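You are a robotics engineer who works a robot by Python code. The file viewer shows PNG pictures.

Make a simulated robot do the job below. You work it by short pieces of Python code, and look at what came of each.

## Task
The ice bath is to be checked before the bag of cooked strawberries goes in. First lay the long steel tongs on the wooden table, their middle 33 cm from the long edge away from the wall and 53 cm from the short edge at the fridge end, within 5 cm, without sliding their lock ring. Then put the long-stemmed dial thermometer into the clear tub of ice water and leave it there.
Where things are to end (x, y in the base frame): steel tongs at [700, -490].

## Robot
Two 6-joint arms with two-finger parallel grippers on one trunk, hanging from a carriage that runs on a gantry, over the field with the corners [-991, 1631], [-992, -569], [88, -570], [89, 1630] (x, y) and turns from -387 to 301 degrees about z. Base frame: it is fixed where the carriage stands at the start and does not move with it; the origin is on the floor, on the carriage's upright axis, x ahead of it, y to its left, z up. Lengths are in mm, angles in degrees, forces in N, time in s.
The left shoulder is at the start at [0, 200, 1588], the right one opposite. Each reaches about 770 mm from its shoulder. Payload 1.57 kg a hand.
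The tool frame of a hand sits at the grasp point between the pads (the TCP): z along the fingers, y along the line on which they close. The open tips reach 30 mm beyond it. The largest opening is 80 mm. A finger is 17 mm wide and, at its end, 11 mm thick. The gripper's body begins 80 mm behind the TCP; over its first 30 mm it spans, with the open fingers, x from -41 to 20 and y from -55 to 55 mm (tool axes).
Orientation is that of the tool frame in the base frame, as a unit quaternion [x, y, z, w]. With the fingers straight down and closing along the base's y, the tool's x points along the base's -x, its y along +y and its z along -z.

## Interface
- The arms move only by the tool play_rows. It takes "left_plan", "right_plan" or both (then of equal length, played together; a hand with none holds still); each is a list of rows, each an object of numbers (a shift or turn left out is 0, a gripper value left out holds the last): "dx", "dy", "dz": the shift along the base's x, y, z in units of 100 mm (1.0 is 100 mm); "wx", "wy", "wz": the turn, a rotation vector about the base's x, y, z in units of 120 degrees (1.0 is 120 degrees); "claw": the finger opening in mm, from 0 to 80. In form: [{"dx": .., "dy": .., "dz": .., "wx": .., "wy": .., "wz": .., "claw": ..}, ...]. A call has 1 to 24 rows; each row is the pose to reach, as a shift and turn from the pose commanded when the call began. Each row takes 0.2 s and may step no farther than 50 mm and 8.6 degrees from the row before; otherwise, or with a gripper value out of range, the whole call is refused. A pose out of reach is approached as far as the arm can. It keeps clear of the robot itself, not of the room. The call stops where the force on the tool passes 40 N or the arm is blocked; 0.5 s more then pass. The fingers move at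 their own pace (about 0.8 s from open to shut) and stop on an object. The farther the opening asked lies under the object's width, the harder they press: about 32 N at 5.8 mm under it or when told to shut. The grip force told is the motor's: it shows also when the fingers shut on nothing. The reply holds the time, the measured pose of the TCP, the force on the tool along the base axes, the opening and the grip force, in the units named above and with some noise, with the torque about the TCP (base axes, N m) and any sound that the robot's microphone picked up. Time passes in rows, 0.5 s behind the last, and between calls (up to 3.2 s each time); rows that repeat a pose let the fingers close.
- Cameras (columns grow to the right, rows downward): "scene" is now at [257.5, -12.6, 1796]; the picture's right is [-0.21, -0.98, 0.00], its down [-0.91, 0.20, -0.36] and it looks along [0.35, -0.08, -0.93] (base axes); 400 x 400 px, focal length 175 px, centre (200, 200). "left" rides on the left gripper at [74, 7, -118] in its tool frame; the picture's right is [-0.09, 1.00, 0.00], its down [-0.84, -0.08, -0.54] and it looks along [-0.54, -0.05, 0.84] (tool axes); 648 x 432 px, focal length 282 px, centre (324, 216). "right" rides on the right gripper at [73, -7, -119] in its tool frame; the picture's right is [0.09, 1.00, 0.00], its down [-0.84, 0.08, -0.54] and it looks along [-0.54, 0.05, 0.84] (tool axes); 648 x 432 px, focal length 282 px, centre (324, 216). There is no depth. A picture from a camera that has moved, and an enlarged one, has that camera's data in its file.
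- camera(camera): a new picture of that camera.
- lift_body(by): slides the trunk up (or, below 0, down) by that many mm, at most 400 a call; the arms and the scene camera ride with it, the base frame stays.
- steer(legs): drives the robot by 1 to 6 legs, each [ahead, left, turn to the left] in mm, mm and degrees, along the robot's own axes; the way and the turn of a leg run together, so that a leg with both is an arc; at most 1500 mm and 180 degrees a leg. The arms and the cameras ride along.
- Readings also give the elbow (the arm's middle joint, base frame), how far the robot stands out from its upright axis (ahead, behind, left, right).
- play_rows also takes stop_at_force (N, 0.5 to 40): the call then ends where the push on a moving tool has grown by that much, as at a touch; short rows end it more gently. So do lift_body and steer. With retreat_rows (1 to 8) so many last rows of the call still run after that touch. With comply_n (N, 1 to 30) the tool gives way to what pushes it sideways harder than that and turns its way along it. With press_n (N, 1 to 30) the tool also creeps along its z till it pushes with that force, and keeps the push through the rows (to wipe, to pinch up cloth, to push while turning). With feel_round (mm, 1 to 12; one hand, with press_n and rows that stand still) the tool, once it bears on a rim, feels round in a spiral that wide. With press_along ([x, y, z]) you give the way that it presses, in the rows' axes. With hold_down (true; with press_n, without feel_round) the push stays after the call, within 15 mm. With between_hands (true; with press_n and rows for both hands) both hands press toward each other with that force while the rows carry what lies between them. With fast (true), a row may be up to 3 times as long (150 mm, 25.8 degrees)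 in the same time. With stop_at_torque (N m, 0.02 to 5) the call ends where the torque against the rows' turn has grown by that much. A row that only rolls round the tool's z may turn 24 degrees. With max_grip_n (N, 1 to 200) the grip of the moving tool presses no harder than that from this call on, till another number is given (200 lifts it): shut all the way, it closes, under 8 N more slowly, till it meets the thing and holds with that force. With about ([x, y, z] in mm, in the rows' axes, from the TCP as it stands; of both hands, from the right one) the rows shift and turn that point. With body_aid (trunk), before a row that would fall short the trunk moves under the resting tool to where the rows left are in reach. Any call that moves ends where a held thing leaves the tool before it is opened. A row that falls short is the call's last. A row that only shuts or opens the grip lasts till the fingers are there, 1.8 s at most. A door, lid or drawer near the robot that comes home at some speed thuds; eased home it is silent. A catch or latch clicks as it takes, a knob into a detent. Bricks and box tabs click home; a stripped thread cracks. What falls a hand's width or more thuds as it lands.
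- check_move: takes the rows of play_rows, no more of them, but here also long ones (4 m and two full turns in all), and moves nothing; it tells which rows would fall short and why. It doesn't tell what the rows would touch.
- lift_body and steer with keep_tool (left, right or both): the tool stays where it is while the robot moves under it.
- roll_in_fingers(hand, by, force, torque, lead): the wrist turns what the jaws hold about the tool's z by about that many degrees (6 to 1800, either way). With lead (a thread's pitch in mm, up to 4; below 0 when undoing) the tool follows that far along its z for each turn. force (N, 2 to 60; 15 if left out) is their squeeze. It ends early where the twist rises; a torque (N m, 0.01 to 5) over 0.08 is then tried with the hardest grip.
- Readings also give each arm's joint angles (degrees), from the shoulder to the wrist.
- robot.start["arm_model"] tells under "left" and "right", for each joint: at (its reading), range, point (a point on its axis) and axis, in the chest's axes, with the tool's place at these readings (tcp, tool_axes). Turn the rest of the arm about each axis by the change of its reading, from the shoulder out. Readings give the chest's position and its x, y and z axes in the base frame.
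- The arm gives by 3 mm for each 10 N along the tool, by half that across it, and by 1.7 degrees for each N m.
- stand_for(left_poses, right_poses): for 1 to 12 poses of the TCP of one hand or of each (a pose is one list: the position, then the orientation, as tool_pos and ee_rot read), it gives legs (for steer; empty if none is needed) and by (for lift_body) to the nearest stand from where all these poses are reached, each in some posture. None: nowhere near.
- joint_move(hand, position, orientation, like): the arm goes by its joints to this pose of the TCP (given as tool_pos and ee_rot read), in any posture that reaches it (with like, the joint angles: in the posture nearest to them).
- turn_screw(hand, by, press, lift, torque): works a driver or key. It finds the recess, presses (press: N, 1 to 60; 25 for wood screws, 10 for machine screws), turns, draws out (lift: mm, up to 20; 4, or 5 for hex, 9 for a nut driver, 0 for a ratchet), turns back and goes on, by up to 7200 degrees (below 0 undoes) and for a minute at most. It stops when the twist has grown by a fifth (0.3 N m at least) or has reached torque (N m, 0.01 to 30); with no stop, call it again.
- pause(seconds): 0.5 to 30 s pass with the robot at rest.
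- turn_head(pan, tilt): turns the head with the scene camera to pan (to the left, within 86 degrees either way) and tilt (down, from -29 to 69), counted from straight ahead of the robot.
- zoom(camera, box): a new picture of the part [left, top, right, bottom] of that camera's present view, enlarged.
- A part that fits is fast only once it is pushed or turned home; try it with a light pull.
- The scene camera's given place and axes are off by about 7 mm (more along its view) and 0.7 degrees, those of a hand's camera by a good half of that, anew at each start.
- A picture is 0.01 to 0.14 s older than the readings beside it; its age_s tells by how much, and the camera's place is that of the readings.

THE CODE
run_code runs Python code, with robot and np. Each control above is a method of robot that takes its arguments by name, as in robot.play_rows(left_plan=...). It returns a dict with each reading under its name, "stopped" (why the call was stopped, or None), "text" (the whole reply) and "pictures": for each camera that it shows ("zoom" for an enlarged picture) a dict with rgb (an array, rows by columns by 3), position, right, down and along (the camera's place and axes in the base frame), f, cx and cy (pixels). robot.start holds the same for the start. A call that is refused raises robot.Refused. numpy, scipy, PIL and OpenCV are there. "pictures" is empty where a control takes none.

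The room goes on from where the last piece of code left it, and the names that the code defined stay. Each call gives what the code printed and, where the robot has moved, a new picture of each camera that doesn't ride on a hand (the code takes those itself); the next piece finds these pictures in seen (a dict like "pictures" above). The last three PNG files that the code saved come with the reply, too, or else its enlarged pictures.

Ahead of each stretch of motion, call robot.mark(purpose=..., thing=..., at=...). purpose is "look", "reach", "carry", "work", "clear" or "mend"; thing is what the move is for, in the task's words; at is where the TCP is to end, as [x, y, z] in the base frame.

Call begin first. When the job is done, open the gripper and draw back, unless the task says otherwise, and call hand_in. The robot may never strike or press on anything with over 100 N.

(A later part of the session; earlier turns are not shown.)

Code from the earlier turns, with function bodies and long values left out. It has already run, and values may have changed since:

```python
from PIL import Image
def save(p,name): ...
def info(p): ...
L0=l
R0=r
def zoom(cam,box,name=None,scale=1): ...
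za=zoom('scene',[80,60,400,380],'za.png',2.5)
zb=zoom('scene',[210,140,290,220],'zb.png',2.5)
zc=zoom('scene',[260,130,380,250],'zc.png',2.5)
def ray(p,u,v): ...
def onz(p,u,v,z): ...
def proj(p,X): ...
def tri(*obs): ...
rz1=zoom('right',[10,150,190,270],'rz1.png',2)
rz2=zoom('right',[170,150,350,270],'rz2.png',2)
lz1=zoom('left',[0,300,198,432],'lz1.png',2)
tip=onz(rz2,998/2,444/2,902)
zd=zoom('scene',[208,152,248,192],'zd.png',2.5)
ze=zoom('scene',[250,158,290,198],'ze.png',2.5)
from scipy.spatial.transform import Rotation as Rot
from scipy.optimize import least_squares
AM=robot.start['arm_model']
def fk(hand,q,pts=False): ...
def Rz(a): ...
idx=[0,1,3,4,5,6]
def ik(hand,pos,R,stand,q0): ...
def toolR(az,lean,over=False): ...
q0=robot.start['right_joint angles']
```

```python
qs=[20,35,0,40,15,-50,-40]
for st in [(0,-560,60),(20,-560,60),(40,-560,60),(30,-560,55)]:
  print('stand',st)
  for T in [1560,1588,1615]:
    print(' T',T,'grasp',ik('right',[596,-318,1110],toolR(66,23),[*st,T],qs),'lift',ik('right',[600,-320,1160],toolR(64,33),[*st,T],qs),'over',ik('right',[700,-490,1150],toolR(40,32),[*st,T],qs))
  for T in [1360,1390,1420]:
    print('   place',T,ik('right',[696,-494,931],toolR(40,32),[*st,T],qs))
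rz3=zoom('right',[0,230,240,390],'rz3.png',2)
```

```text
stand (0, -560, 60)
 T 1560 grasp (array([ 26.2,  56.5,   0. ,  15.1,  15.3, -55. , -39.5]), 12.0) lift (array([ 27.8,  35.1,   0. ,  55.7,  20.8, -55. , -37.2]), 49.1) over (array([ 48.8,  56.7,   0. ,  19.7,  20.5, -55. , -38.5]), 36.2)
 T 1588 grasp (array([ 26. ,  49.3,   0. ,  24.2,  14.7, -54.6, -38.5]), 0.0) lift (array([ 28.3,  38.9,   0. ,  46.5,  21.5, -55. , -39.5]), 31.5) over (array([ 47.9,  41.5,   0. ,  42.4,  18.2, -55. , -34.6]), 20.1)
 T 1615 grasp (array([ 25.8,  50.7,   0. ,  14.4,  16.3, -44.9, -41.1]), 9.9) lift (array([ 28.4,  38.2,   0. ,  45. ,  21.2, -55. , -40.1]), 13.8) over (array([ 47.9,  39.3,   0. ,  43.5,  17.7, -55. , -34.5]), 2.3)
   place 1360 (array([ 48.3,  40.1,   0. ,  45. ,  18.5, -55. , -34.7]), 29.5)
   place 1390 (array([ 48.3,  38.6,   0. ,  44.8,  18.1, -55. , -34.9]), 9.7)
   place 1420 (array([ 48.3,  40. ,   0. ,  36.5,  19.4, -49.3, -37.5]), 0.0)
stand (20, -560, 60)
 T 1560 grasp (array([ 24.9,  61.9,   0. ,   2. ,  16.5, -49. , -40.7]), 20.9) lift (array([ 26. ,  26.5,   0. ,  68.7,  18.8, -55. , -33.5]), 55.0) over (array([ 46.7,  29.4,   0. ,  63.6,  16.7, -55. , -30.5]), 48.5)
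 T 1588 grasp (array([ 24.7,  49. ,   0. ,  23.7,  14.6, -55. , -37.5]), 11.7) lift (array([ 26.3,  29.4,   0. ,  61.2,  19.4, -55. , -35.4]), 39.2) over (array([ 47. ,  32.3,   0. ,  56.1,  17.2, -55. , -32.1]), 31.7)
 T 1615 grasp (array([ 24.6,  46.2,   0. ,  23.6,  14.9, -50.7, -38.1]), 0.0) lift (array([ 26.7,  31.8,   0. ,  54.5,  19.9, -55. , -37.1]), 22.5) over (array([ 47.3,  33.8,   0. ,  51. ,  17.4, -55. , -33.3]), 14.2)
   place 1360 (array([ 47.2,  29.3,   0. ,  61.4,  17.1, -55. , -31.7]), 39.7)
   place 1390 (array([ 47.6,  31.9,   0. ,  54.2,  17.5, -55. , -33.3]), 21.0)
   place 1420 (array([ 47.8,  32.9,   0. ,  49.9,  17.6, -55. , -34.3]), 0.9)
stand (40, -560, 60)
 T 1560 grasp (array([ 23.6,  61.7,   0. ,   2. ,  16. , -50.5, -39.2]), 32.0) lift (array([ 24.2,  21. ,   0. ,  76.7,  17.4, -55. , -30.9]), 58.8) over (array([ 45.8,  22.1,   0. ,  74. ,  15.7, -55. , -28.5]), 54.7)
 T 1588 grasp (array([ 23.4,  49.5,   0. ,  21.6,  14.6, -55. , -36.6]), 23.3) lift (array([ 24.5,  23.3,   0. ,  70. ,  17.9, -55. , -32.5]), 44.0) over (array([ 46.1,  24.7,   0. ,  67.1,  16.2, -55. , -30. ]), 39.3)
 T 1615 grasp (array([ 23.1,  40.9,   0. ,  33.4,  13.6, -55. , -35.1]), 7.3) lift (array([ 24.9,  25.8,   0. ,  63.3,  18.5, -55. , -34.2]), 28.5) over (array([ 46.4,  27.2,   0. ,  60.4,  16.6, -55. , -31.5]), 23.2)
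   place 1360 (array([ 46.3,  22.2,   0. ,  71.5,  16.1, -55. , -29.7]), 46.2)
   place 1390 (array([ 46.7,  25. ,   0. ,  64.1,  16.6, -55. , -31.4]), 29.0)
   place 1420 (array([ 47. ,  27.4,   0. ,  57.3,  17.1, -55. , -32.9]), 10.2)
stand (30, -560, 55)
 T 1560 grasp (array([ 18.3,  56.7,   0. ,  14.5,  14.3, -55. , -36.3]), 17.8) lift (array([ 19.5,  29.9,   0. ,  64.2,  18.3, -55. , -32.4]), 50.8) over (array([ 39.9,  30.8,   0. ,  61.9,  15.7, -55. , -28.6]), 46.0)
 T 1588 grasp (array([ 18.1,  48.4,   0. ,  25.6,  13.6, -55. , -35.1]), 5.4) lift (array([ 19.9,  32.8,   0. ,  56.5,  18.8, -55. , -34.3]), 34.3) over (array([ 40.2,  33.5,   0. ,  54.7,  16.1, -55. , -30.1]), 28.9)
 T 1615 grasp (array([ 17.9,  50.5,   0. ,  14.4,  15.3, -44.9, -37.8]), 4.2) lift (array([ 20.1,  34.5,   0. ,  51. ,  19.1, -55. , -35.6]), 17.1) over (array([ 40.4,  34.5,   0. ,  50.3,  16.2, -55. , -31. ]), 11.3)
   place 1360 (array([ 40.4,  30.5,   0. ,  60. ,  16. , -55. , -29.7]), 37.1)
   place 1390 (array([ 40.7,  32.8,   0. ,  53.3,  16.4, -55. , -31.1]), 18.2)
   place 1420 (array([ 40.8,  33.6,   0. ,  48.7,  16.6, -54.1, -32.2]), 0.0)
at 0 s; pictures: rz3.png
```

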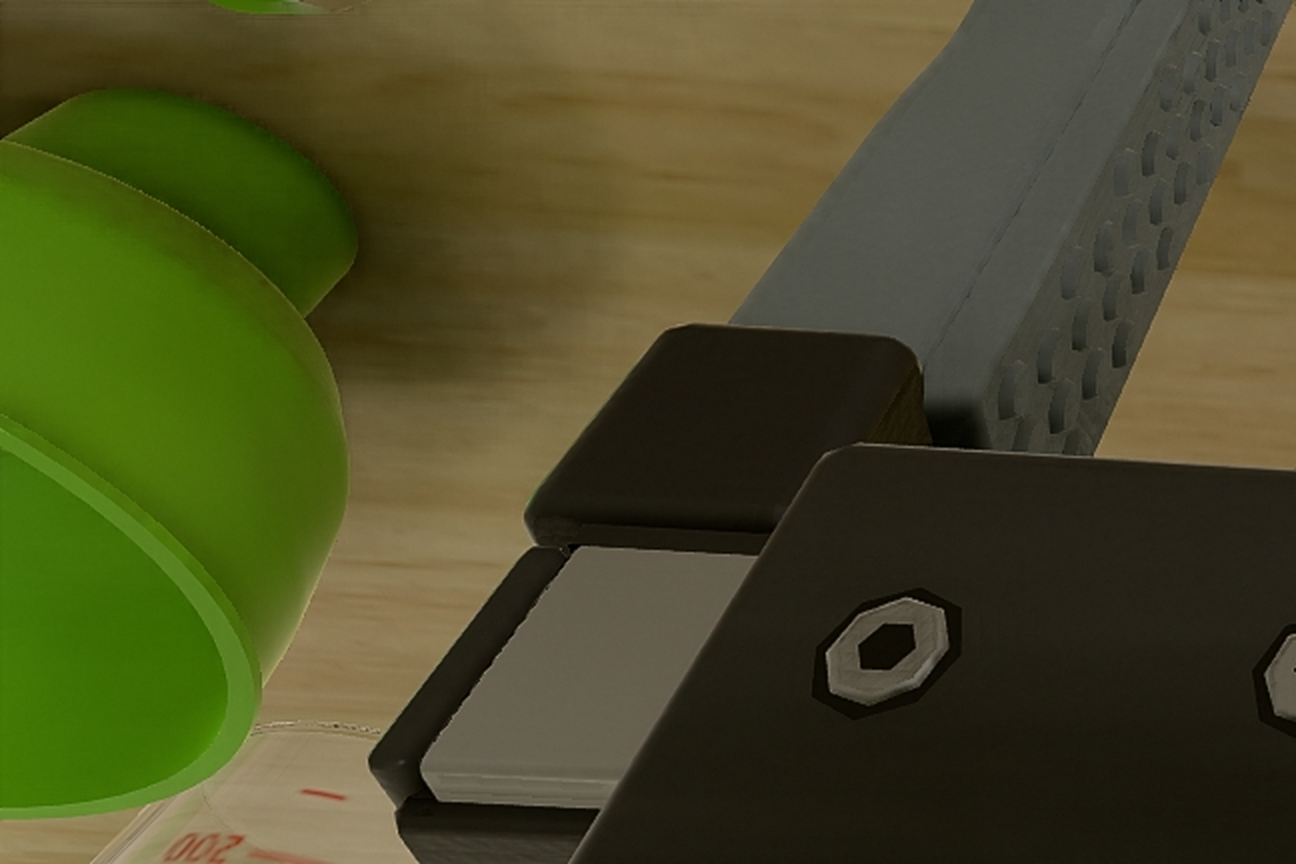

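```python
obs=[(rz3,u/2,v/2) for u,v in [(0,413),(120,490),(210,580),(262,690),(215,780),(100,812),(0,820)]]+[(zc,u/2.5,v/2.5) for u,v in [(427,470),(460,407),(520,390),(600,417),(658,510),(630,577),(560,594),(470,552)]]
def f(x): return [np.linalg.norm(onz(p,u,v,x[2])[:2]-x[:2])-x[3] for p,u,v in obs]
s=least_squares(f,[486,-718,985,69]);print('funnel',s.x,s.fun)
for st in [(-25,-560,60),(-12,-560,60),(0,-560,60)]:
  print('stand',st)
  for T in [1588,1605]:
   for lean in [27,32]:
    print(' T',T,lean,'grasp',ik('right',[594,-322,1110],toolR(66,lean),[*st,T],qs),'lift',ik('right',[596,-322,1150],toolR(64,lean+12),[*st,T],qs),'over',ik('right',[700,-490,1130],toolR(35,lean+9),[*st,T],qs))
  for lean in [45,50,55]:
    print('  pre',lean,ik('right',[575,-365,1195],toolR(66,lean),[*st,1588],qs))
```

```text
funnel [ 491.1 -722.7  977.5   70.7] [ 1.8  2.1  1.   1.   1.8  0.8  1.8 -2.8 -3.3 -1.1  0.9 -0.  -0.1 -1.
 -2.8]
stand (-25, -560, 60)
 T 1588 27 grasp (array([ 28.7,  53. ,   0. ,  14.4,  20.7, -45.9, -46.3]), 4.9) lift (array([ 31.3,  36.8,   0. ,  49.8,  26.4, -55. , -44.3]), 7.4) over (array([ 48. ,  42.1,   0. ,  37.9,  18.1, -47.7, -31.4]), 0.0)
 T 1588 32 grasp (array([ 30.1,  48.8,   0. ,  20.9,  25.7, -45.9, -50.3]), 0.0) lift (array([ 32.5,  33.2,   0. ,  54.9,  30.6, -54.4, -47. ]), 0.0) over (array([ 48.8,  38. ,   0. ,  43. ,  22.2, -44.7, -34.6]), 0.0)
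 T 1605 27 grasp (array([ 28.5,  51.2,   0. ,  14.4,  21.2, -43. , -46.9]), 12.3) lift (array([ 31.4,  37.2,   0. ,  46.5,  27. , -53.5, -45.8]), 0.0) over (array([ 48. ,  46.4,   0. ,  24.6,  21.3, -39.2, -35.8]), 0.0)
 T 1605 32 grasp (array([ 29.8,  49.9,   0. ,  14.4,  28.1, -39.9, -53.4]), 7.1) lift (array([ 32.5,  34.4,   0. ,  48.6,  32.7, -50. , -50.4]), 0.0) over (array([ 48.8,  40.8,   0. ,  33. ,  25.4, -38.1, -39. ]), 0.0)
  pre 45 (array([ 35.6,  19.7,   0. ,  78. ,  32.9, -55. , -47.6]), 40.4)
  pre 50 (array([ 37.2,  18.8,   0. ,  78.7,  37.6, -55. , -50.8]), 29.3)
  pre 55 (array([ 38.9,  18.2,   0. ,  78.7,  42.9, -55. , -54.8]), 18.6)
stand (-12, -560, 60)
 T 1588 27 grasp (array([ 28. ,  46.9,   0. ,  27.5,  18.5, -53.1, -42.4]), 0.0) lift (array([ 30.3,  33.2,   0. ,  55.1,  25.6, -55. , -42.5]), 12.7) over (array([ 47.7,  37.3,   0. ,  47.4,  16.7, -52. , -29.2]), 0.0)
 T 1588 32 grasp (array([ 29.2,  41.1,   0. ,  37. ,  22.4, -53.3, -44.8]), 0.0) lift (array([ 31.6,  30.1,   0. ,  59.8,  29.5, -55. , -45. ]), 2.9) over (array([ 48.5,  33.7,   0. ,  51.1,  20.6, -48.1, -32.2]), 0.0)
 T 1605 27 grasp (array([ 27.9,  50.9,   0. ,  14.4,  21.1, -43.7, -46.3]), 4.5) lift (array([ 30.5,  33.8,   0. ,  52.4,  25.8, -55. , -43.5]), 2.1) over (array([ 47.7,  39.1,   0. ,  39.5,  18.3, -46.3, -31.6]), 0.0)
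 T 1605 32 grasp (array([ 29.2,  46.5,   0. ,  21.3,  26.2, -43.9, -50.5]), 0.0) lift (array([ 31.7,  30.9,   0. ,  54.9,  30.9, -52. , -47.6]), 0.0) over (array([ 48.5,  35.3,   0. ,  43.8,  22.6, -42.8, -35.2]), 0.0)
  pre 45 (array([ 34.7,  16.8,   0. ,  82.1,  31.9, -55. , -46. ]), 41.8)
  pre 50 (array([ 36.3,  16. ,   0. ,  82.7,  36.7, -55. , -49.2]), 30.4)
  pre 55 (array([ 38. ,  15.5,   0. ,  82.6,  41.9, -55. , -53.2]), 19.5)
stand (0, -560, 60)
 T 1588 27 grasp (array([ 27.3,  44.4,   0. ,  32.1,  17.9, -55. , -40.9]), 5.3) lift (array([ 29.4,  29.8,   0. ,  60. ,  24.8, -55. , -40.8]), 16.7) over (array([ 47.4,  33.6,   0. ,  54.2,  15.8, -55. , -27.7]), 0.0)
 T 1588 32 grasp (array([ 28.4,  37.9,   0. ,  42.7,  21.6, -55. , -42.9]), 3.4) lift (array([ 30.7,  27.2,   0. ,  64. ,  28.7, -55. , -43.4]), 6.1) over (array([ 48.2,  30.3,   0. ,  57.3,  19.5, -50.6, -30.6]), 0.0)
 T 1605 27 grasp (array([ 27.2,  45.2,   0. ,  26.7,  18.8, -50.4, -42.5]), 0.0) lift (array([ 29.6,  30.8,   0. ,  56.7,  25.1, -55. , -42. ]), 6.5) over (array([ 47.4,  34.8,   0. ,  47.8,  17. , -50. , -29.5]), 0.0)
 T 1605 32 grasp (array([ 28.4,  39.4,   0. ,  36. ,  22.9, -50.5, -45.2]), 0.0) lift (array([ 30.9,  28.1,   0. ,  59.9,  29.6, -53.5, -45.3]), 0.0) over (array([ 48.2,  31.4,   0. ,  51. ,  21.1, -45.8, -33. ]), 0.0)
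  pre 45 (array([ 33.8,  14.2,   0. ,  85.6,  31.1, -55. , -44.6]), 42.8)
  pre 50 (array([ 35.5,  13.5,   0. ,  86.1,  35.8, -55. , -47.8]), 31.2)
  pre 55 (array([ 37.2,  13.1,   0. ,  85.9,  41.1, -55. , -51.8]), 20.1)
at 0 s; pictures: none, as the robot has not moved
```

```python
from scipy.spatial.transform import Slerp, RotationSpline
from scipy.interpolate import PchipInterpolator, CubicSpline
last=robot.start
def pose(r=None,hand='right'):
    r=r or last
    return np.array(r[hand+'_tool_pos'],float),Rot.from_quat(r[hand+'_ee_rot']).as_matrix()
def stand(r=None):
    r=r or last;c=r['chest position'];ax=np.array(r['chest axes'])[0]
    return [c[0],c[1],float(np.degrees(np.arctan2(ax[1],ax[0]))),c[2]]
def rows_from(poses,claws=None,ref=None):
    p0,R0_=ref or pose();out=[]
    for i,(p,R) in enumerate(poses):
        d=(np.array(p)-p0)/100;w=np.degrees(Rot.from_matrix(R@R0_.T).as_rotvec())/120
        row=dict(dx=d[0],dy=d[1],dz=d[2],wx=w[0],wy=w[1],wz=w[2]);row={k:float(v) for k,v in row.items()}
        if claws is not None:
            c=claws if np.isscalar(claws) else claws[i]
            if c is not None: row['claw']=float(c)
        out.append(row)
    return out
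def resample(P,Rs,mm=38,deg=7.0,n=None,ramp=.25):
    P=np.array(P);Rs=Rot.from_matrix(Rs)
    ds=np.maximum(np.linalg.norm(np.diff(P,axis=0),axis=1)/mm,np.degrees((Rs[1:]*Rs[:-1].inv()).magnitude())/deg)+1e-9
    s=np.r_[0,np.cumsum(ds)]
    n=n or max(2,int(np.ceil(s[-1]/(1-ramp))))
    t=np.linspace(0,1,2001);v=np.minimum(1,np.minimum(t,1-t)/ramp);c=np.cumsum(v);c/=c[-1]
    si=np.clip(np.interp(np.arange(1,n+1)/n,t,c)*s[-1],0,s[-1]);sl=Slerp(s,Rs)
    return [(np.array([np.interp(x,s,P[:,k]) for k in range(3)]),sl(x).as_matrix()) for x in si]
def spline(keys,**kw):
    P=np.array([k[0] for k in keys],float);Rs=Rot.from_matrix([k[1] for k in keys])
    d=np.maximum(np.linalg.norm(np.diff(P,axis=0),axis=1)/38,np.degrees((Rs[1:]*Rs[:-1].inv()).magnitude())/7)
    s=np.r_[0,np.cumsum(d)];t=np.linspace(0,s[-1],200)
    return resample(PchipInterpolator(s,P)(t),Slerp(s,Rs)(np.clip(t,0,s[-1])).as_matrix(),**kw)
def world(q,st):
    p,R=fk('right',q);return Rz(st[2])@p+[st[0],st[1],st[3]],Rot.from_matrix(Rz(st[2])@R).as_matrix()
def jpath(qa,qb,st,**kw):
    W=[world(np.array(qa)*(1-t)+np.array(qb)*t,st) for t in np.linspace(0,1,100)]
    return resample([w[0] for w in W],[w[1] for w in W],**kw)
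def preview(poses,st=None,q=None):
    st=st or stand();q=q if q is not None else last['right_joint angles']
    for p,R in poses:
        q=np.array(q,float);q[3]=max(q[3],20)
        q,e=ik('right',p,R,st,q);print(p,'lean %.0f'%np.degrees(np.arccos(-R[2,2])),'cam',p+R@[73,-7,-119],q,e)
def show(r):
    print('stopped:',r['stopped'])
    for k in ['clock','right_tool_pos','right_ee_rot','right_force','right_moment','right_opening','right_grasp_force','right_joint angles','left_tool_pos','robot x, y, heading','chest position','trunk travel left (down, up)']:
        v=r.get(k);print(' ',k,v.tolist() if hasattr(v,'tolist') else v)
st1=[22,-560,60,1628]
qh,e=ik('right',[570,-368,1182],toolR(66,48),st1,qs);print(qh,e)
print(ik('right',[594,-322,1110],toolR(66,28),st1,qs),ik('right',[596,-322,1150],toolR(64,38),st1,qs))
st0=[0,0,0,1628]
path=jpath(q0,qh,st0);preview(path,st0)
```

```text
[ 34.6  11.1   0.   82.4  35.  -55.  -49.8] 14.4
(array([ 25.9,  39.4,   0. ,  32.1,  19.2, -48.8, -41.7]), 0.0) (array([ 27.9,  27.4,   0. ,  59. ,  23.4, -55. , -40. ]), 1.0)
[ 334.9 -430.1 1039.6] lean 1 cam [ 259.  -437.  1156.8] [ 35.   41.5   0.   14.6   1.  -55.  -35.4] 0.0
[ 350.2 -429.  1040.6] lean 5 cam [ 266.2 -435.7 1152.1] [ 35.   38.9   0.   20.4   3.9 -55.  -36.7] 0.0
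[ 372.7 -426.3 1046.4] lean 12 cam [ 276.6 -432.9 1147.7] [ 34.9  34.8   0.   29.6   8.5 -55.  -38.6] 0.0
[ 393.5 -421.9 1057.8] lean 19 cam [ 286.1 -428.9 1147. ] [ 34.8  30.5   0.   39.1  13.3 -55.  -40.6] 0.0
[ 411.  -415.9 1074.4] lean 26 cam [ 293.9 -423.8 1150.3] [ 34.8  26.3   0.   48.4  18.  -55.  -42.6] 0.0
[ 425.1 -408.1 1095.8] lean 32 cam [ 299.9 -417.4 1157.4] [ 34.7  22.2   0.   57.7  22.6 -55.  -44.6] 0.0
[ 435.4 -398.5 1121.5] lean 39 cam [ 304.1 -409.9 1168.1] [ 34.7  18.1   0.   66.8  27.1 -55.  -46.5] 0.0
[ 441.5 -387.6 1149.5] lean 45 cam [ 306.1 -401.5 1181.4] [ 34.6  14.3   0.   75.3  31.4 -55.  -48.3] 0.0
[ 443.4 -379.9 1168.9] lean 49 cam [ 306.4 -395.6 1191.3] [ 34.6  11.9   0.   80.6  34.1 -55.  -49.4] 0.0
[ 443.8 -377.1 1175.5] lean 51 cam [ 306.3 -393.6 1194.9] [ 34.6  11.1   0.   82.4  35.  -55.  -49.8] 0.0
at 0 s; pictures: none, as the robot has not moved
```

```python
robot.mark(purpose='reach',thing='steel tongs',at=[594,-322,1110])
last=robot.lift_body(by=40);show(last)
qh2=qh.copy();qh2[5]=-54;qh2[1]+=0.5
path=jpath(last['right_joint angles'],qh2,stand())
last=robot.play_rows(right_plan=rows_from(path,60));show(last)
print(last['pictures'].keys())
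R1=robot.camera(camera='right')['pictures']['right']
def save2(p,name,s=2,flip=False):
    im=Image.fromarray(np.asarray(p['rgb']).astype(np.uint8));im=im.resize((int(im.width*s),int(im.height*s)),Image.LANCZOS)
    if flip: im=im.rotate(180)
    im.save(name)
save2(R1,'R1.png')
```

```text
stopped: None
  clock 1.3
  right_tool_pos [330.1, -430.6, 1039.5]
  right_ee_rot [0.001, 1.0, -0.001, 0.0]
  right_force [0.5, -0.3, -1.0]
  right_moment [-0.04, 0.03, -0.02]
  right_opening 80.1
  right_grasp_force 0.1
  right_joint angles [35.0, 42.5, 0.0, 12.2, 0.0, -54.7, -35.0]
  left_tool_pos [337.1, -10.3, 1038.4]
  robot x, y, heading [-1.9, -0.9, -0.2]
  chest position [-1.0, 0.1, 1628.3]
  trunk travel left (down, up) [-628.0, 8.0]
stopped: None
  clock 4.0
  right_tool_pos [446.1, -381.9, 1183.1]
  right_ee_rot [-0.037, 0.899, -0.005, 0.435]
  right_force [1.1, -0.4, -0.7]
  right_moment [0.02, 0.02, -0.01]
  right_opening 60.1
  right_grasp_force 0.1
  right_joint angles [34.8, 11.2, 0.0, 83.3, 34.9, -54.6, -49.7]
  left_tool_pos [337.2, -10.1, 1038.5]
  robot x, y, heading [-1.9, -0.9, -0.2]
  chest position [-1.0, 0.1, 1628.3]
  trunk travel left (down, up) [-628.0, 8.0]
dict_keys([])
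at 4 s; pictures: scene, R1.png
```

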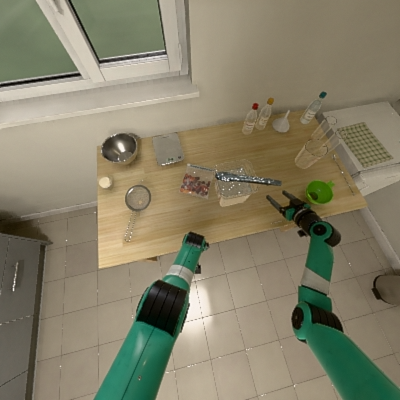

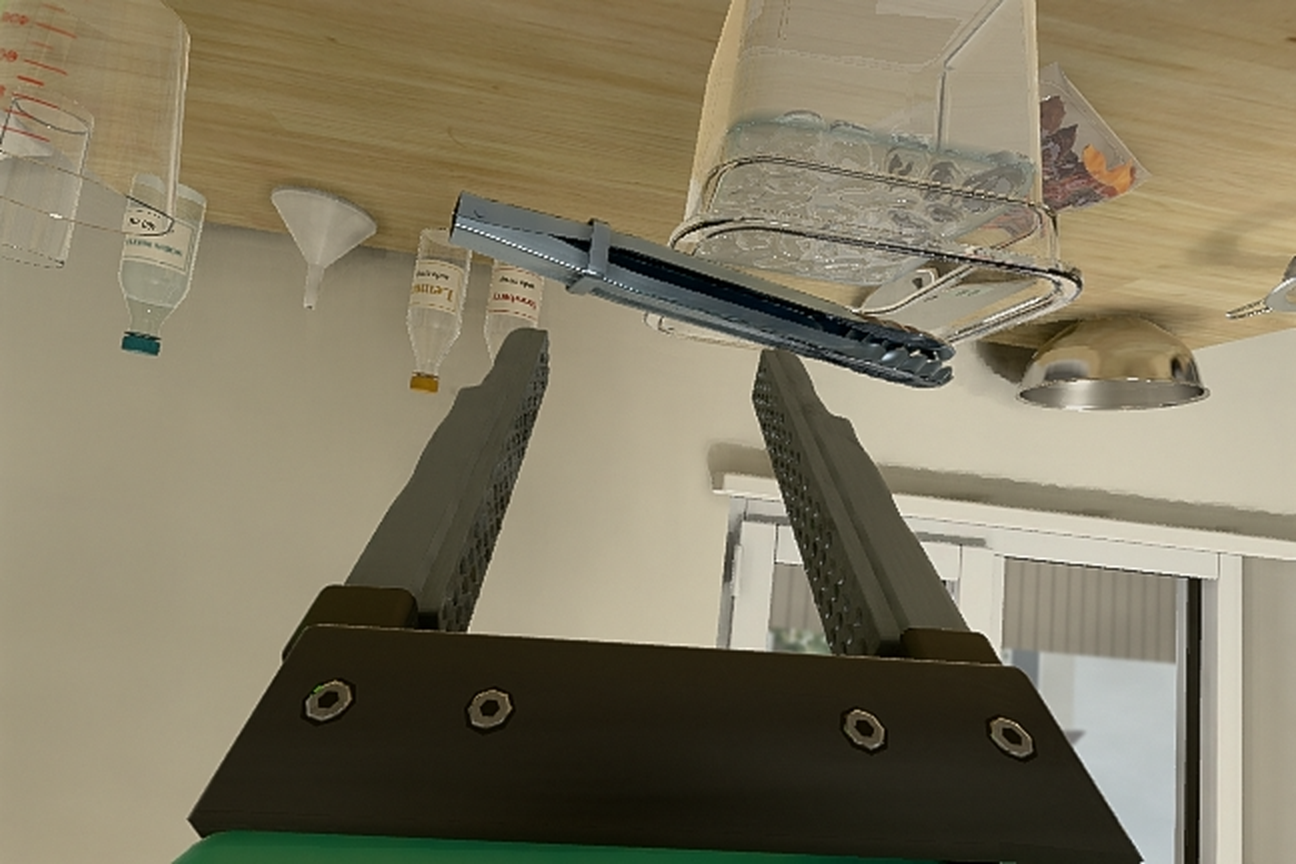

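```python
a1=zoom('right',[215,70,395,190],'a1.png',2)
a2=zoom('right',[375,85,555,205],'a2.png',2)
a3=zoom('scene',[260,190,326,256],'a3.png',2.5)
```

```text
at 4 s; pictures: a1.png, a2.png, a3.png
```

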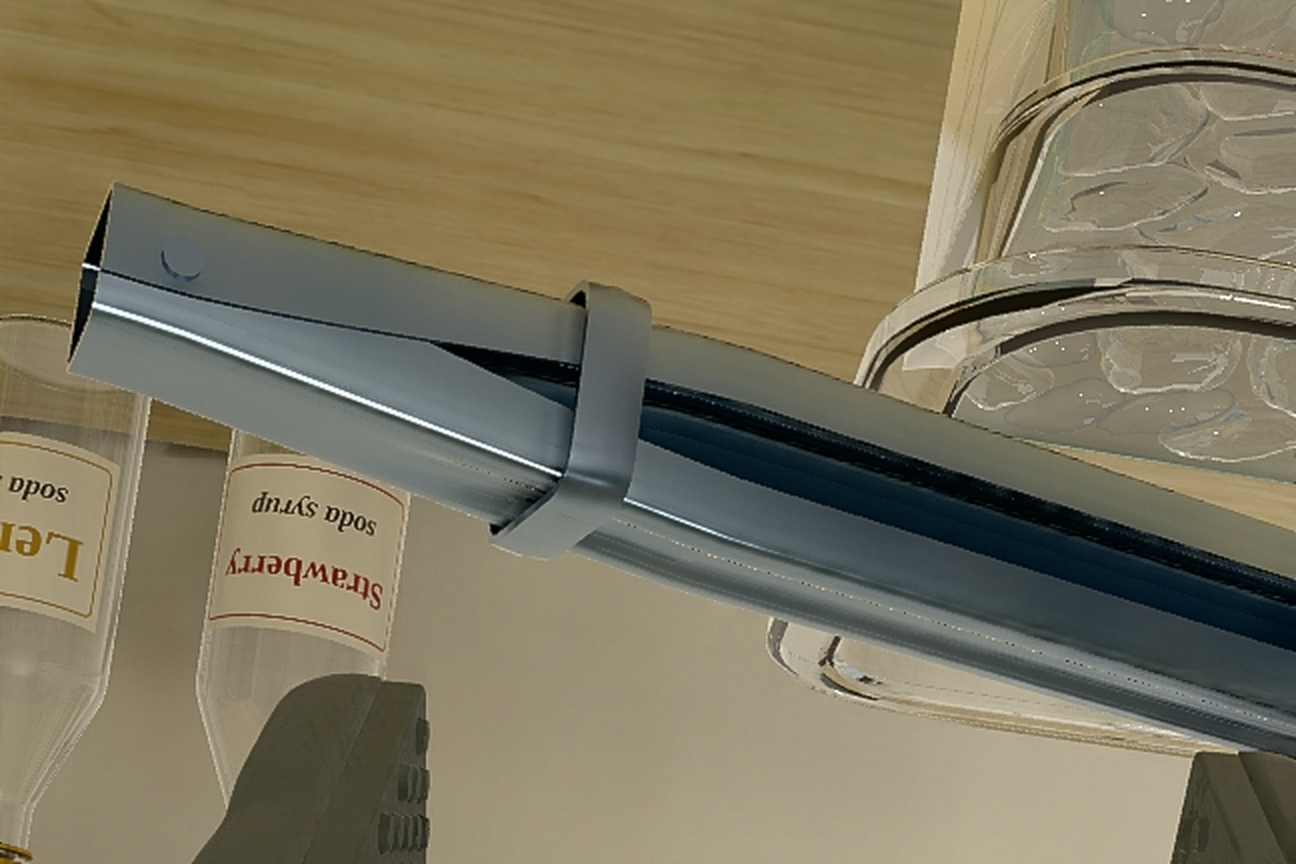

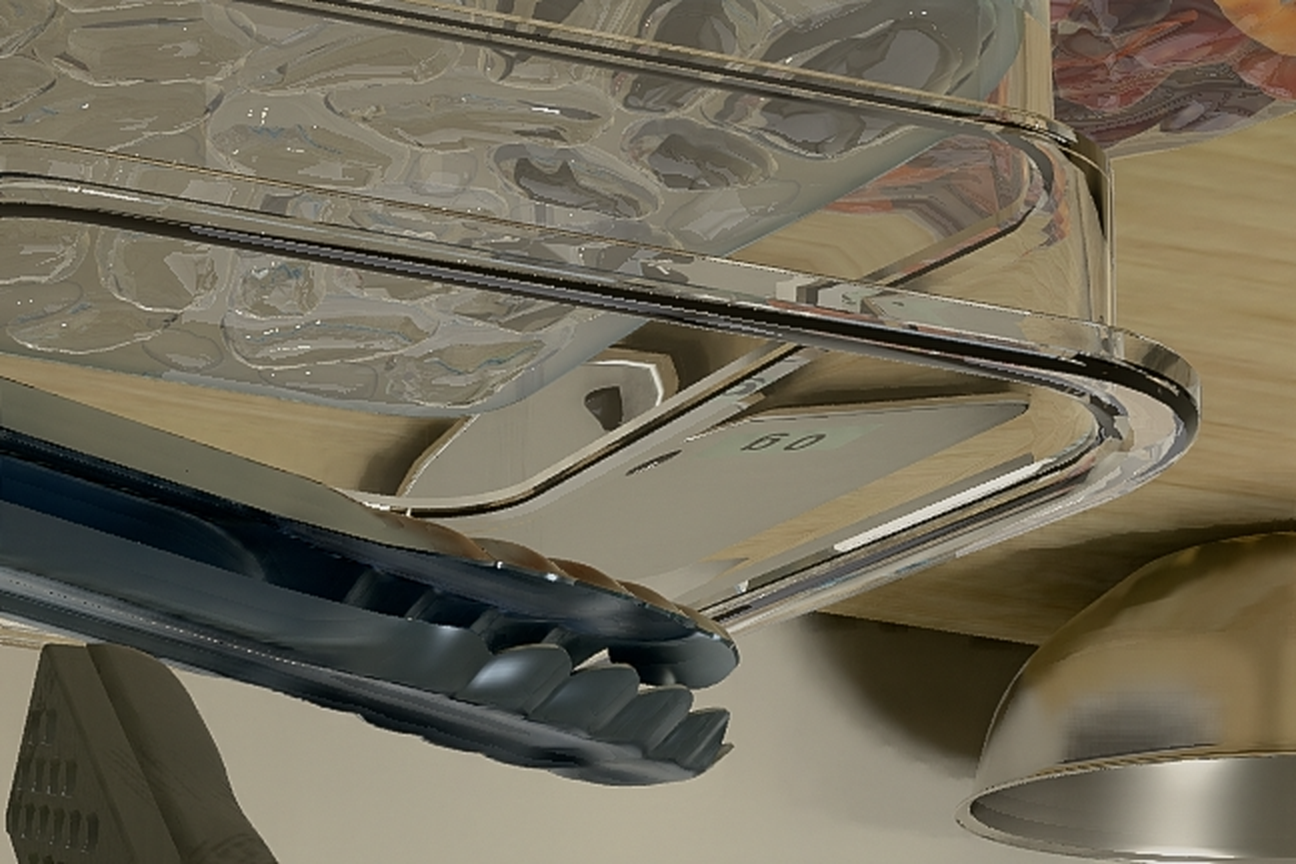

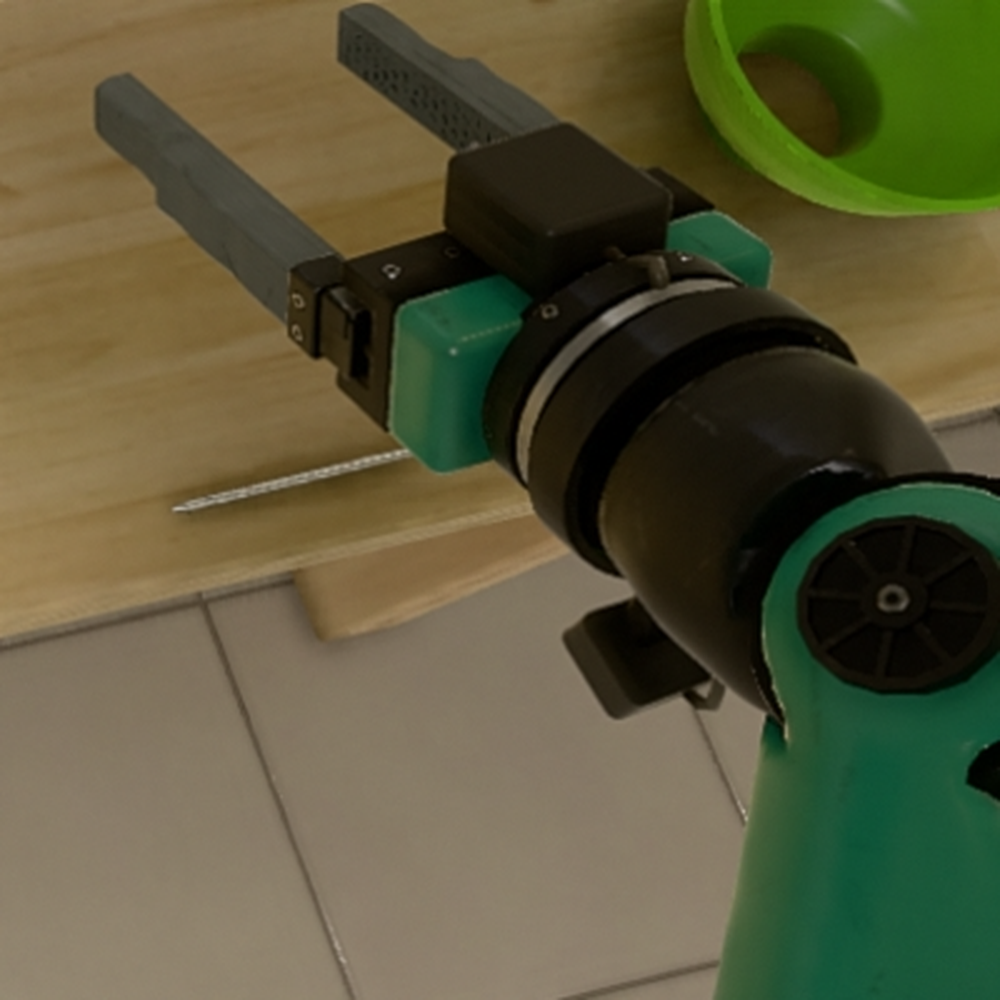

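```python
def T2(s,us,vs,h,uh,vh): return tri((s,us/2.5,vs/2.5),(h,uh/2,vh/2))
print('rivet',T2(ze,823,594,a1,182,257))
print('end top near',T2(ze,888,560,a1,93,305))
print('end top far',T2(ze,884,470,a1,69,372))
print('ring top near',T2(ze,565,517,a1,597,485))
print('ring top far',T2(ze,563,395,a1,520,550))
print('ring bottom near',T2(ze,520,597,a1,618,292))
print('upper tip',T2(zd,203,465,a2,715,765))
print('lower tip',T2(zd,198,495,a2,722,675))
print('upper scallop',T2(zd,555,613,a2,550,646),T2(zd,475,610,a2,550,646),T2(zd,390,597,a2,620,666))
print('lower scallop',T2(zd,555,645,a2,420,552),T2(zd,465,640,a2,480,562),T2(zd,465,640,a2,540,572))
print('therm tip',tri((a3,173/2.5,510/2.5),(rz2,998/2,444/2)))
p,R=pose()
for s in (1,-1):
    X=p+R@[0,s*35,30];print('finger tip in a3',proj(a3,X)*2.5,'in R1',proj(R1,X)*2)
# rim fit (rounded square) from both views
def rsq(P,c,h,r,a):
    q=np.abs((Rz(-a)@np.r_[P[:2]-c,0])[:2])-(h-r)
    return np.linalg.norm(np.maximum(q,0))+min(max(q[0],q[1]),0)-r
rim=[(zb,u/2.5,v/2.5) for u,v in [(110,240),(430,181),(38,330),(60,265),(125,630),(545,240),(500,190),(650,495),(645,570),(590,612),(240,698),(170,680)]]+[(a2,u/2,v/2) for u,v in [(1199,415),(1150,480),(900,575),(760,625),(1100,365),(600,275),(200,198)]]+[(a1,u/2,v/2) for u,v in [(768,645),(830,695),(1150,750),(875,380),(1000,300),(1130,282)]]
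def f(x): return [rsq(onz(p,u,v,x[2]),x[:2],x[3],x[4],x[5]) for p,u,v in rim]
s=least_squares(f,[614,-267,1090,97,30,0]);print('rim',s.x,s.fun)
```

```text
rivet (array([ 526.6, -447.6, 1101.4]), [1.6, 1.6])
end top near (array([ 527.9, -456.8, 1107.9]), [2.0, 2.0])
end top far (array([ 544.5, -462.6, 1109.1]), [1.7, 1.7])
ring top near (array([ 545.6, -401.1, 1112.9]), [2.2, 2.2])
ring top far (array([ 568.7, -409.8, 1114. ]), [1.5, 1.5])
ring bottom near (array([ 541.8, -401. , 1090.2]), [1.6, 1.6])
upper tip (array([ 640.1, -170.8, 1111.3]), [0.5, 0.5])
lower tip (array([ 641.8, -170.9, 1095.4]), [2.0, 2.0])
upper scallop (array([ 600. , -226. , 1106.9]), [0.1, 0.1]) (array([ 609.4, -216.9, 1101.4]), [3.7, 3.7]) (array([ 614.7, -202. , 1101.7]), [3.1, 3.1])
lower scallop (array([ 609.1, -236.6, 1086.9]), [7.3, 7.3]) (array([ 615.7, -222.1, 1084.2]), [8.0, 8.0]) (array([ 610.9, -217.8, 1088.4]), [4.4, 4.4])
therm tip (array([ 392.5, -439.4,  903.5]), [0.9, 0.9])
finger tip in a3 [112.5 100.1] in R1 [761.1 374. ]
finger tip in a3 [349.7  31.7] in R1 [521.8 354. ]
rim [ 616.7 -267.8 1087.5   97.7   38.6    0.1] [-2.2 -2.7  2.   0.3  2.2  2.   1.6  3.6 -0.7 -3.7  1.5  2.  -1.1  0.4
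  1.   0.7 -3.2 -2.2 -0.1  1.2 -0.8 -2.9  0.4  0.3  0.2]
at 4 s; pictures: none, as the robot has not moved
```

```python
for x in [-10,0,10,20]:
  st=[x,-560,60,1628]
  for lean in [28,32]:
    print(x,lean,'grasp',ik('right',[585,-325,1120],toolR(70,lean),st,qs),'lift',ik('right',[588,-328,1152],toolR(70,lean),st,qs),'mid',ik('right',[650,-405,1152],toolR(52,lean),st,qs),'over',ik('right',[691,-496,1125],toolR(35,lean),st,qs))
```

```text
-10 28 grasp (array([ 28.5,  49.1,   0. ,  14.4,  24.9, -43. , -53.6]), 4.8) lift (array([ 29.2,  45.8,   0. ,  29.2,  21.6, -55. , -48.7]), 5.5) mid (array([ 37.9,  43.3,   0. ,  35.2,  16.6, -54.9, -36.7]), 0.0) over (array([ 46.8,  49.7,   0. ,  14.4,  16. , -38.4, -32. ]), 3.5)
-10 32 grasp (array([ 29.7,  48. ,   0. ,  14.4,  31. , -40.8, -59.5]), 1.4) lift (array([ 30.3,  40.8,   0. ,  37.1,  25. , -55. , -50.6]), 5.2) mid (array([ 38.8,  39.3,   0. ,  41.2,  19.6, -53.9, -38.6]), 0.0) over (array([ 47.5,  44.2,   0. ,  24.1,  18.5, -39.7, -33.8]), 0.0)
0 28 grasp (array([ 27.9,  45.4,   0. ,  22.3,  23.1, -47.3, -50.7]), 0.0) lift (array([ 28.6,  45.2,   0. ,  29.6,  21.6, -55. , -48.3]), 11.7) mid (array([ 37.4,  41.9,   0. ,  36.8,  16.6, -55. , -36.2]), 6.5) over (array([ 46.6,  43.1,   0. ,  28.5,  13.8, -46.1, -28.9]), 0.0)
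0 32 grasp (array([ 29. ,  40.4,   0. ,  30.7,  26.5, -48.3, -52.9]), 0.0) lift (array([ 29.6,  38.9,   0. ,  39.8,  24.8, -55. , -49.7]), 10.9) mid (array([ 38.3,  36.6,   0. ,  45.6,  19.1, -55. , -37.5]), 3.6) over (array([ 47.2,  38.2,   0. ,  36.4,  16.3, -45.7, -30.6]), 0.0)
10 28 grasp (array([ 27.2,  39.5,   0. ,  34.5,  20.9, -52.9, -46.8]), 0.0) lift (array([ 28. ,  44.3,   0. ,  30.3,  21.7, -55. , -47.8]), 17.8) mid (array([ 36.9,  40.1,   0. ,  39.2,  16.5, -55. , -35.6]), 13.0) over (array([ 46.2,  38. ,   0. ,  38.8,  12.6, -51.1, -27. ]), 0.0)
10 32 grasp (array([ 28.3,  36.2,   0. ,  39. ,  24.7, -51.8, -49.8]), 0.0) lift (array([ 28.8,  36. ,   0. ,  43.9,  24.4, -55. , -48.4]), 16.0) mid (array([ 37.7,  34. ,   0. ,  49.1,  18.8, -55. , -36.6]), 8.9) over (array([ 46.9,  34.2,   0. ,  44. ,  15.2, -49.1, -28.9]), 0.0)
20 28 grasp (array([ 26.5,  36.5,   0. ,  40. ,  20. , -55. , -44.9]), 1.9) lift (array([ 27.4,  43. ,   0. ,  31.9,  21.6, -55. , -47.1]), 23.8) mid (array([ 36.4,  37.2,   0. ,  43.1,  16.2, -55. , -34.7]), 19.1) over (array([ 45.9,  34.3,   0. ,  45.8,  11.9, -54.3, -25.7]), 0.0)
20 32 grasp (array([ 27.6,  33. ,   0. ,  45.1,  23.5, -54.1, -47.5]), 0.0) lift (array([ 28. ,  32.6,   0. ,  49.1,  23.7, -55. , -46.7]), 20.5) mid (array([ 37.1,  31.1,   0. ,  53.2,  18.4, -55. , -35.5]), 13.6) over (array([ 46.6,  31. ,   0. ,  50. ,  14.4, -51.7, -27.6]), 0.0)
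at 4 s; pictures: none, as the robot has not moved
```

```python
cur=np.array(last['robot x, y, heading']);goal=np.array([-3,-560,60.]);th=goal[2]-cur[2]
al=(Rz(-(cur[2]+th/2))@np.r_[goal[:2]-cur[:2],0])[:2]/np.sinc(np.radians(th/2)/np.pi)
print(al,th)
last=robot.steer(legs=[[float(al[0]),float(al[1]),float(th)]]);show(last)
R2=robot.camera(camera='right')['pictures']['right'];save2(R2,'R2.png')
```

```text
[-292.9 -507.1] 60.2
stopped: None
  clock 7.4
  right_tool_pos [556.2, -363.5, 1182.8]
  right_ee_rot [-0.483, 0.76, 0.213, 0.38]
  right_force [-0.3, 0.0, -0.8]
  right_moment [0.01, -0.01, -0.01]
  right_opening 60.1
  right_grasp_force 0.1
  right_joint angles [34.8, 11.3, 0.0, 83.2, 34.9, -54.6, -49.7]
  left_tool_pos [179.7, -273.3, 1039.8]
  robot x, y, heading [0.6, -558.6, 60.4]
  chest position [2.7, -560.6, 1628.7]
  trunk travel left (down, up) [-628.0, 8.0]
at 7 s; pictures: scene, R2.png
```

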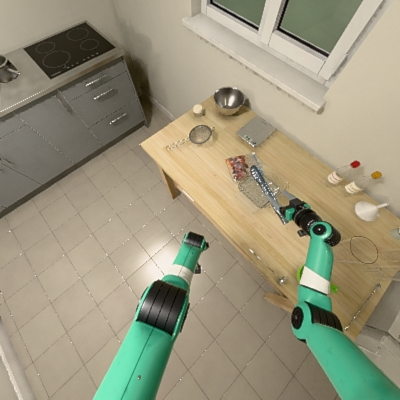

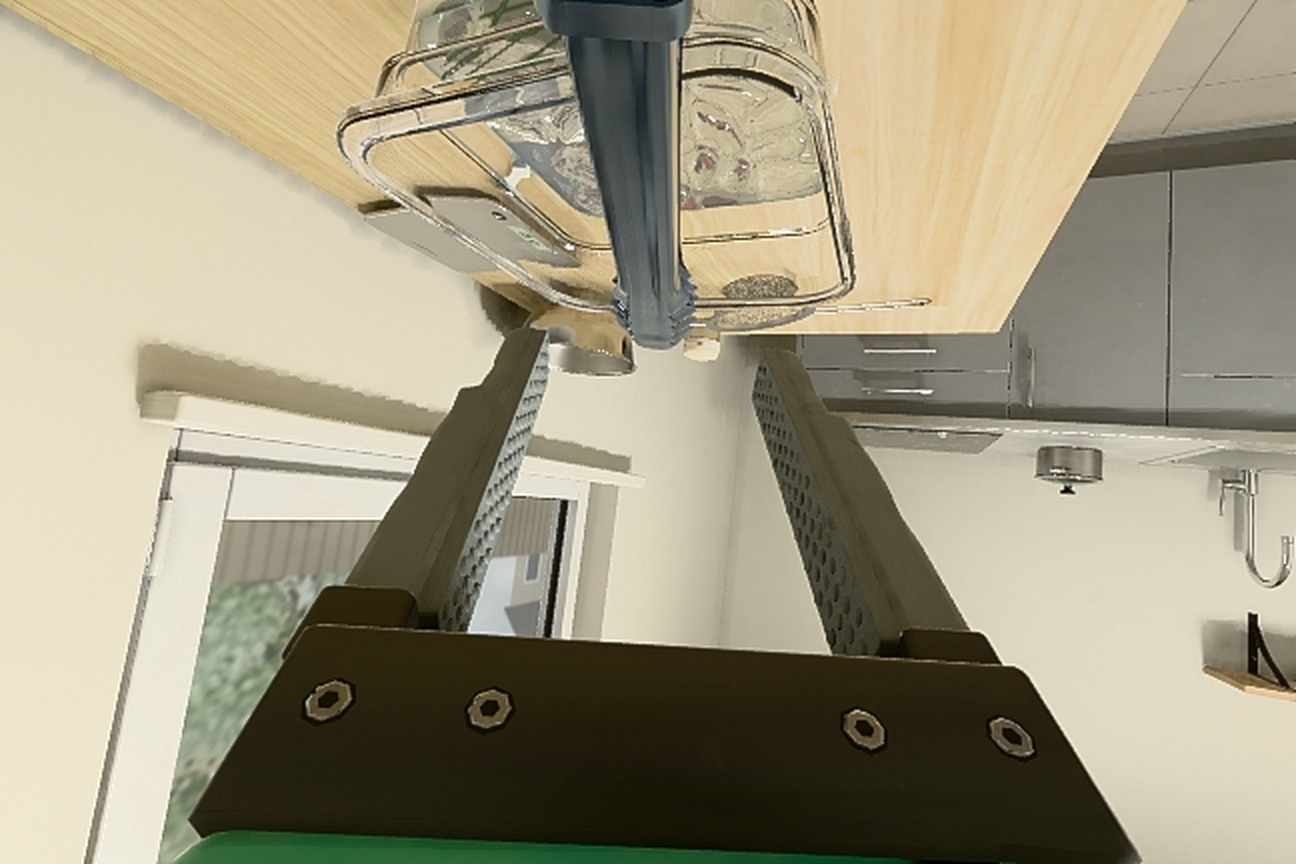

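```python
for (u1,u2,v) in [(567,684,45),(590,682,150),(617,681,255)]:
    a=onz(R2,u1/2,v/2,1110);b=onz(R2,u2/2,v/2,1110);print((a+b)/2,np.linalg.norm(a-b))
print('tip',tri((R2,660/2,348/2),(a2,715/2,770/2)))
print('ring front top centre',tri((R2,617/2,40/2),(a1,592/2,530/2)))
print('model mid in R2',proj(R2,[588.5,-315.3,1110])*2)
rim2=[(R2,u/2,v/2) for u,v in [(337,140),(375,185),(480,255),(570,308),(780,305),(840,295),(855,270),(835,150),(810,80),(720,58),(500,92),(380,112)]]
rimH=rim[12:]+rim2
def f(x): return [rsq(onz(p,u,v,x[2]),x[:2],x[3],x[4],x[5]) for p,u,v in rimH]
s=least_squares(f,[614,-267,1090,97,30,0]);print('rim',s.x,s.fun)
G=np.array([584.5,-325,1120.]);RG=toolR(70,29)
qg,e=ik('right',G,RG,stand(),qs);print(qg,e)
path=jpath(last['right_joint angles'],qg,stand(),mm=20,deg=5);preview(path)
print(world(last['right_joint angles'],stand())[0])
b1=zoom('scene',[215,140,305,230],'b1.png',2.5)
b2=zoom('scene',[235,235,315,315],'b2.png',2.5)
```

```text
[ 556.4 -396.2 1110. ] 24.62589203165651
[ 569.2 -362.6 1110. ] 25.439841184445584
[ 592.3 -299.  1110. ] 25.853214117702738
tip (array([ 638.3, -171.5, 1112. ]), [0.4, 0.4])
ring front top centre (array([ 556.1, -399.8, 1112.8]), [0.7, 0.7])
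model mid in R2 [640.5 235.1]
rim [ 616.9 -268.6 1087.1   95.7   34.6   -1.5] [ 0.7  2.1  4.1  4.7 -0.3 -0.9 -0.3  0.6  1.2  0.7  3.1  0.4 -0.4 -1.
 -5.3 -5.   2.4 -3.9 -3.3  0.  -3.5 -0.9 -0.4  1.9  3.1]
[ 28.   42.    0.   28.6  23.1 -49.4 -49.8] 0.0
[ 559.  -362.7 1180.1] lean 51 cam [ 503.4 -489.6 1198.8] [ 34.6  12.2   0.   81.6  34.6 -54.4 -49.7] 0.0
[ 565.7 -357.5 1169.8] lean 49 cam [ 511.3 -484.1 1193.5] [ 34.   15.1   0.   76.5  33.4 -54.  -49.7] 0.0
[ 574.2 -350.1 1155.9] lean 46 cam [ 521.8 -475.8 1187.3] [ 33.   19.4   0.   68.8  31.8 -53.2 -49.7] 0.0
[ 581.7 -341.9 1142. ] lean 42 cam [ 532.5 -466.3 1182.6] [ 31.8  24.8   0.   59.3  29.7 -52.3 -49.7] 0.0
[ 586.3 -334.4 1130.7] lean 37 cam [ 541.3 -456.8 1181. ] [ 30.5  30.6   0.   49.   27.5 -51.4 -49.8] 0.0
[ 587.2 -328.7 1123.4] lean 33 cam [ 546.9 -448.5 1183.1] [ 29.3  36.3   0.   38.8  25.3 -50.4 -49.8] 0.0
[ 585.5 -325.7 1120.5] lean 30 cam [ 549.1 -443.2 1187. ] [ 28.3  40.6   0.   31.2  23.6 -49.7 -49.8] 0.0
[ 584.5 -325.  1120. ] lean 29 cam [ 549.5 -441.6 1188.7] [ 28.   42.    0.   28.6  23.1 -49.4 -49.8] 0.0
[ 556.7 -364.4 1183.6]
at 7 s; pictures: b1.png, b2.png
```

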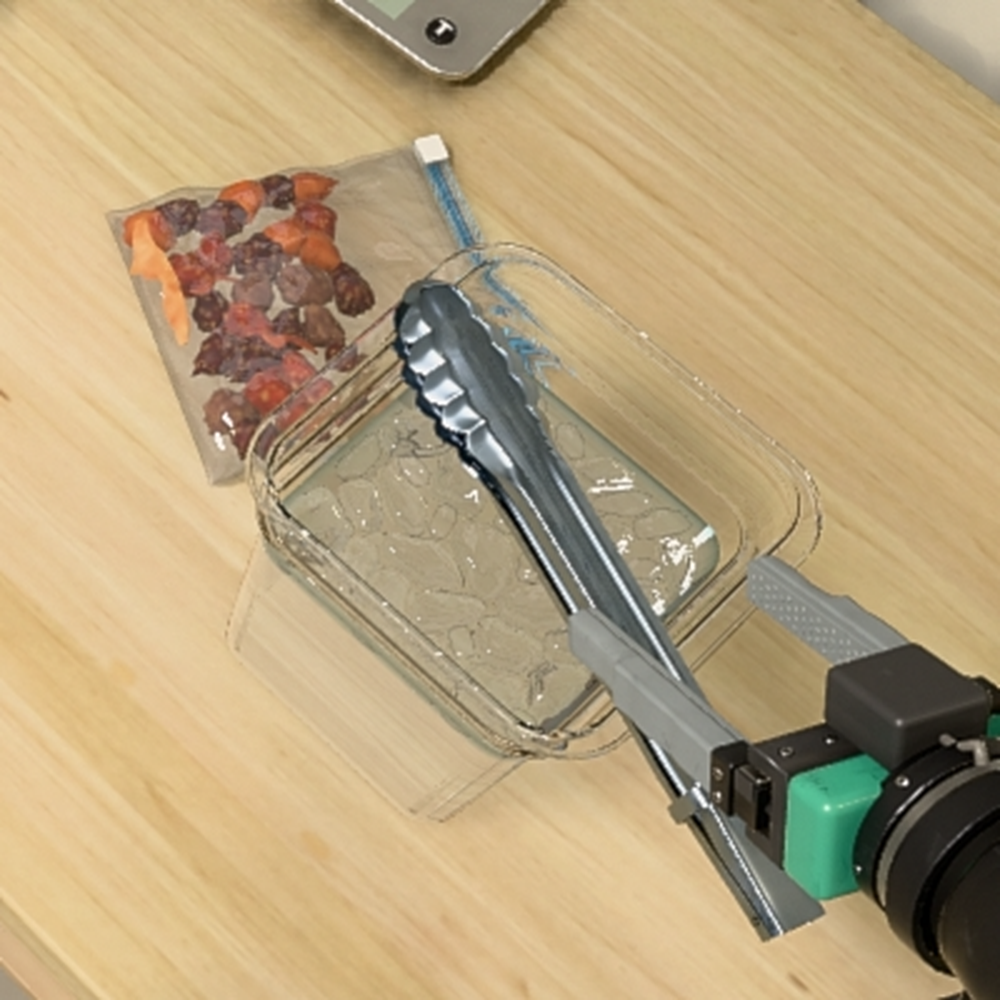

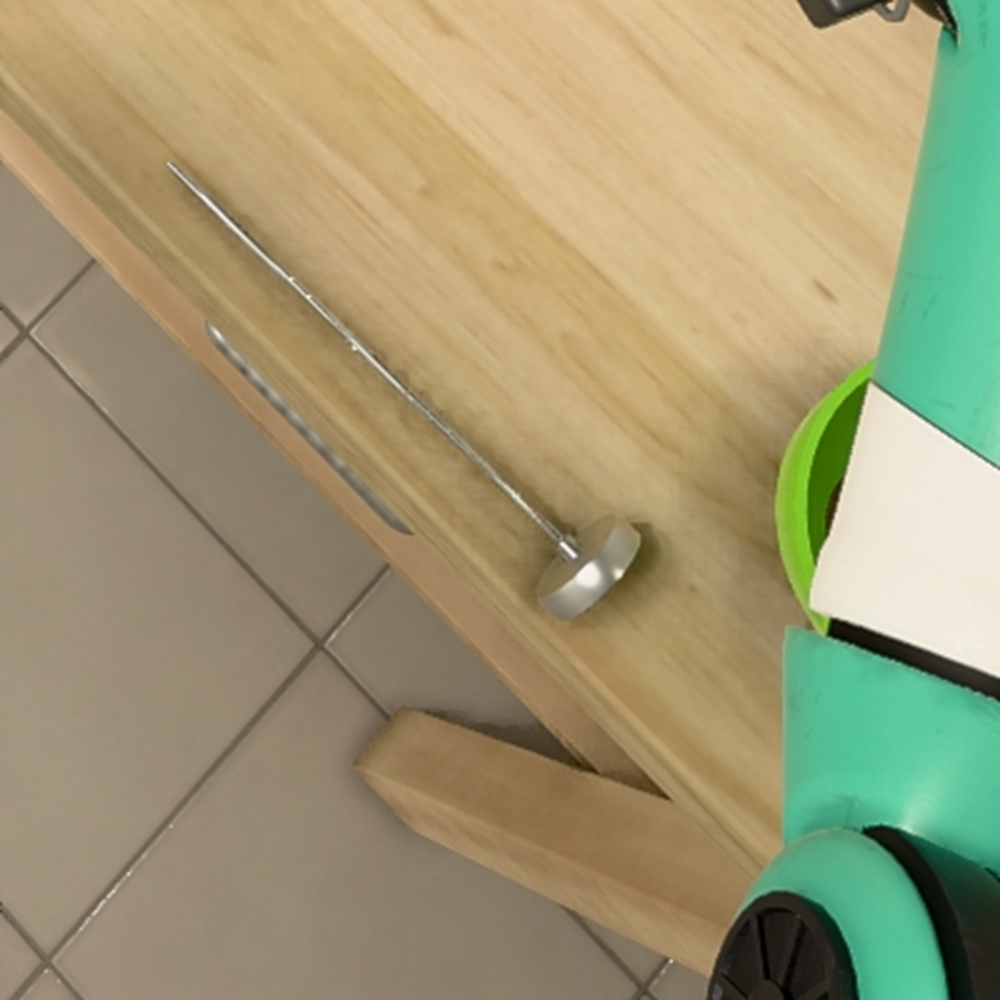

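```python
G=np.array([585.3,-325,1120.]);RG=toolR(70,29)
qg,e=ik('right',G,RG,stand(),qs)
path=jpath(last['right_joint angles'],qg,stand(),mm=20,deg=5)
n=len(path);cl=list(np.linspace(57,46,n))
rows=rows_from(path+[path[-1]]*2,cl+[46,0])
print(robot.check_move(right_plan=rows)['text'])
robot.mark(purpose='reach',thing='steel tongs',at=G.tolist())
last=robot.play_rows(right_plan=rows);show(last)
R3=robot.camera(camera='right')['pictures']['right'];save2(R3,'R3.png')
c1=zoom('scene',[235,150,305,220],'c1.png',2.5)
```

```text
every row is in reach
stopped: None
  clock 10.2
  right_tool_pos [585.2, -325.1, 1120.5]
  right_ee_rot [-0.557, 0.792, 0.144, 0.204]
  right_force [0.5, 0.2, 0.8]
  right_moment [0.02, 0.03, 0.02]
  right_opening 24.9
  right_grasp_force 31.7
  right_joint angles [28.1, 42.2, 0.0, 28.8, 23.0, -49.8, -49.8]
  left_tool_pos [179.8, -273.6, 1039.8]
  robot x, y, heading [0.8, -558.9, 60.4]
  chest position [2.8, -560.9, 1628.7]
  trunk travel left (down, up) [-628.0, 8.0]
at 10 s; pictures: scene, R3.png, c1.png
```

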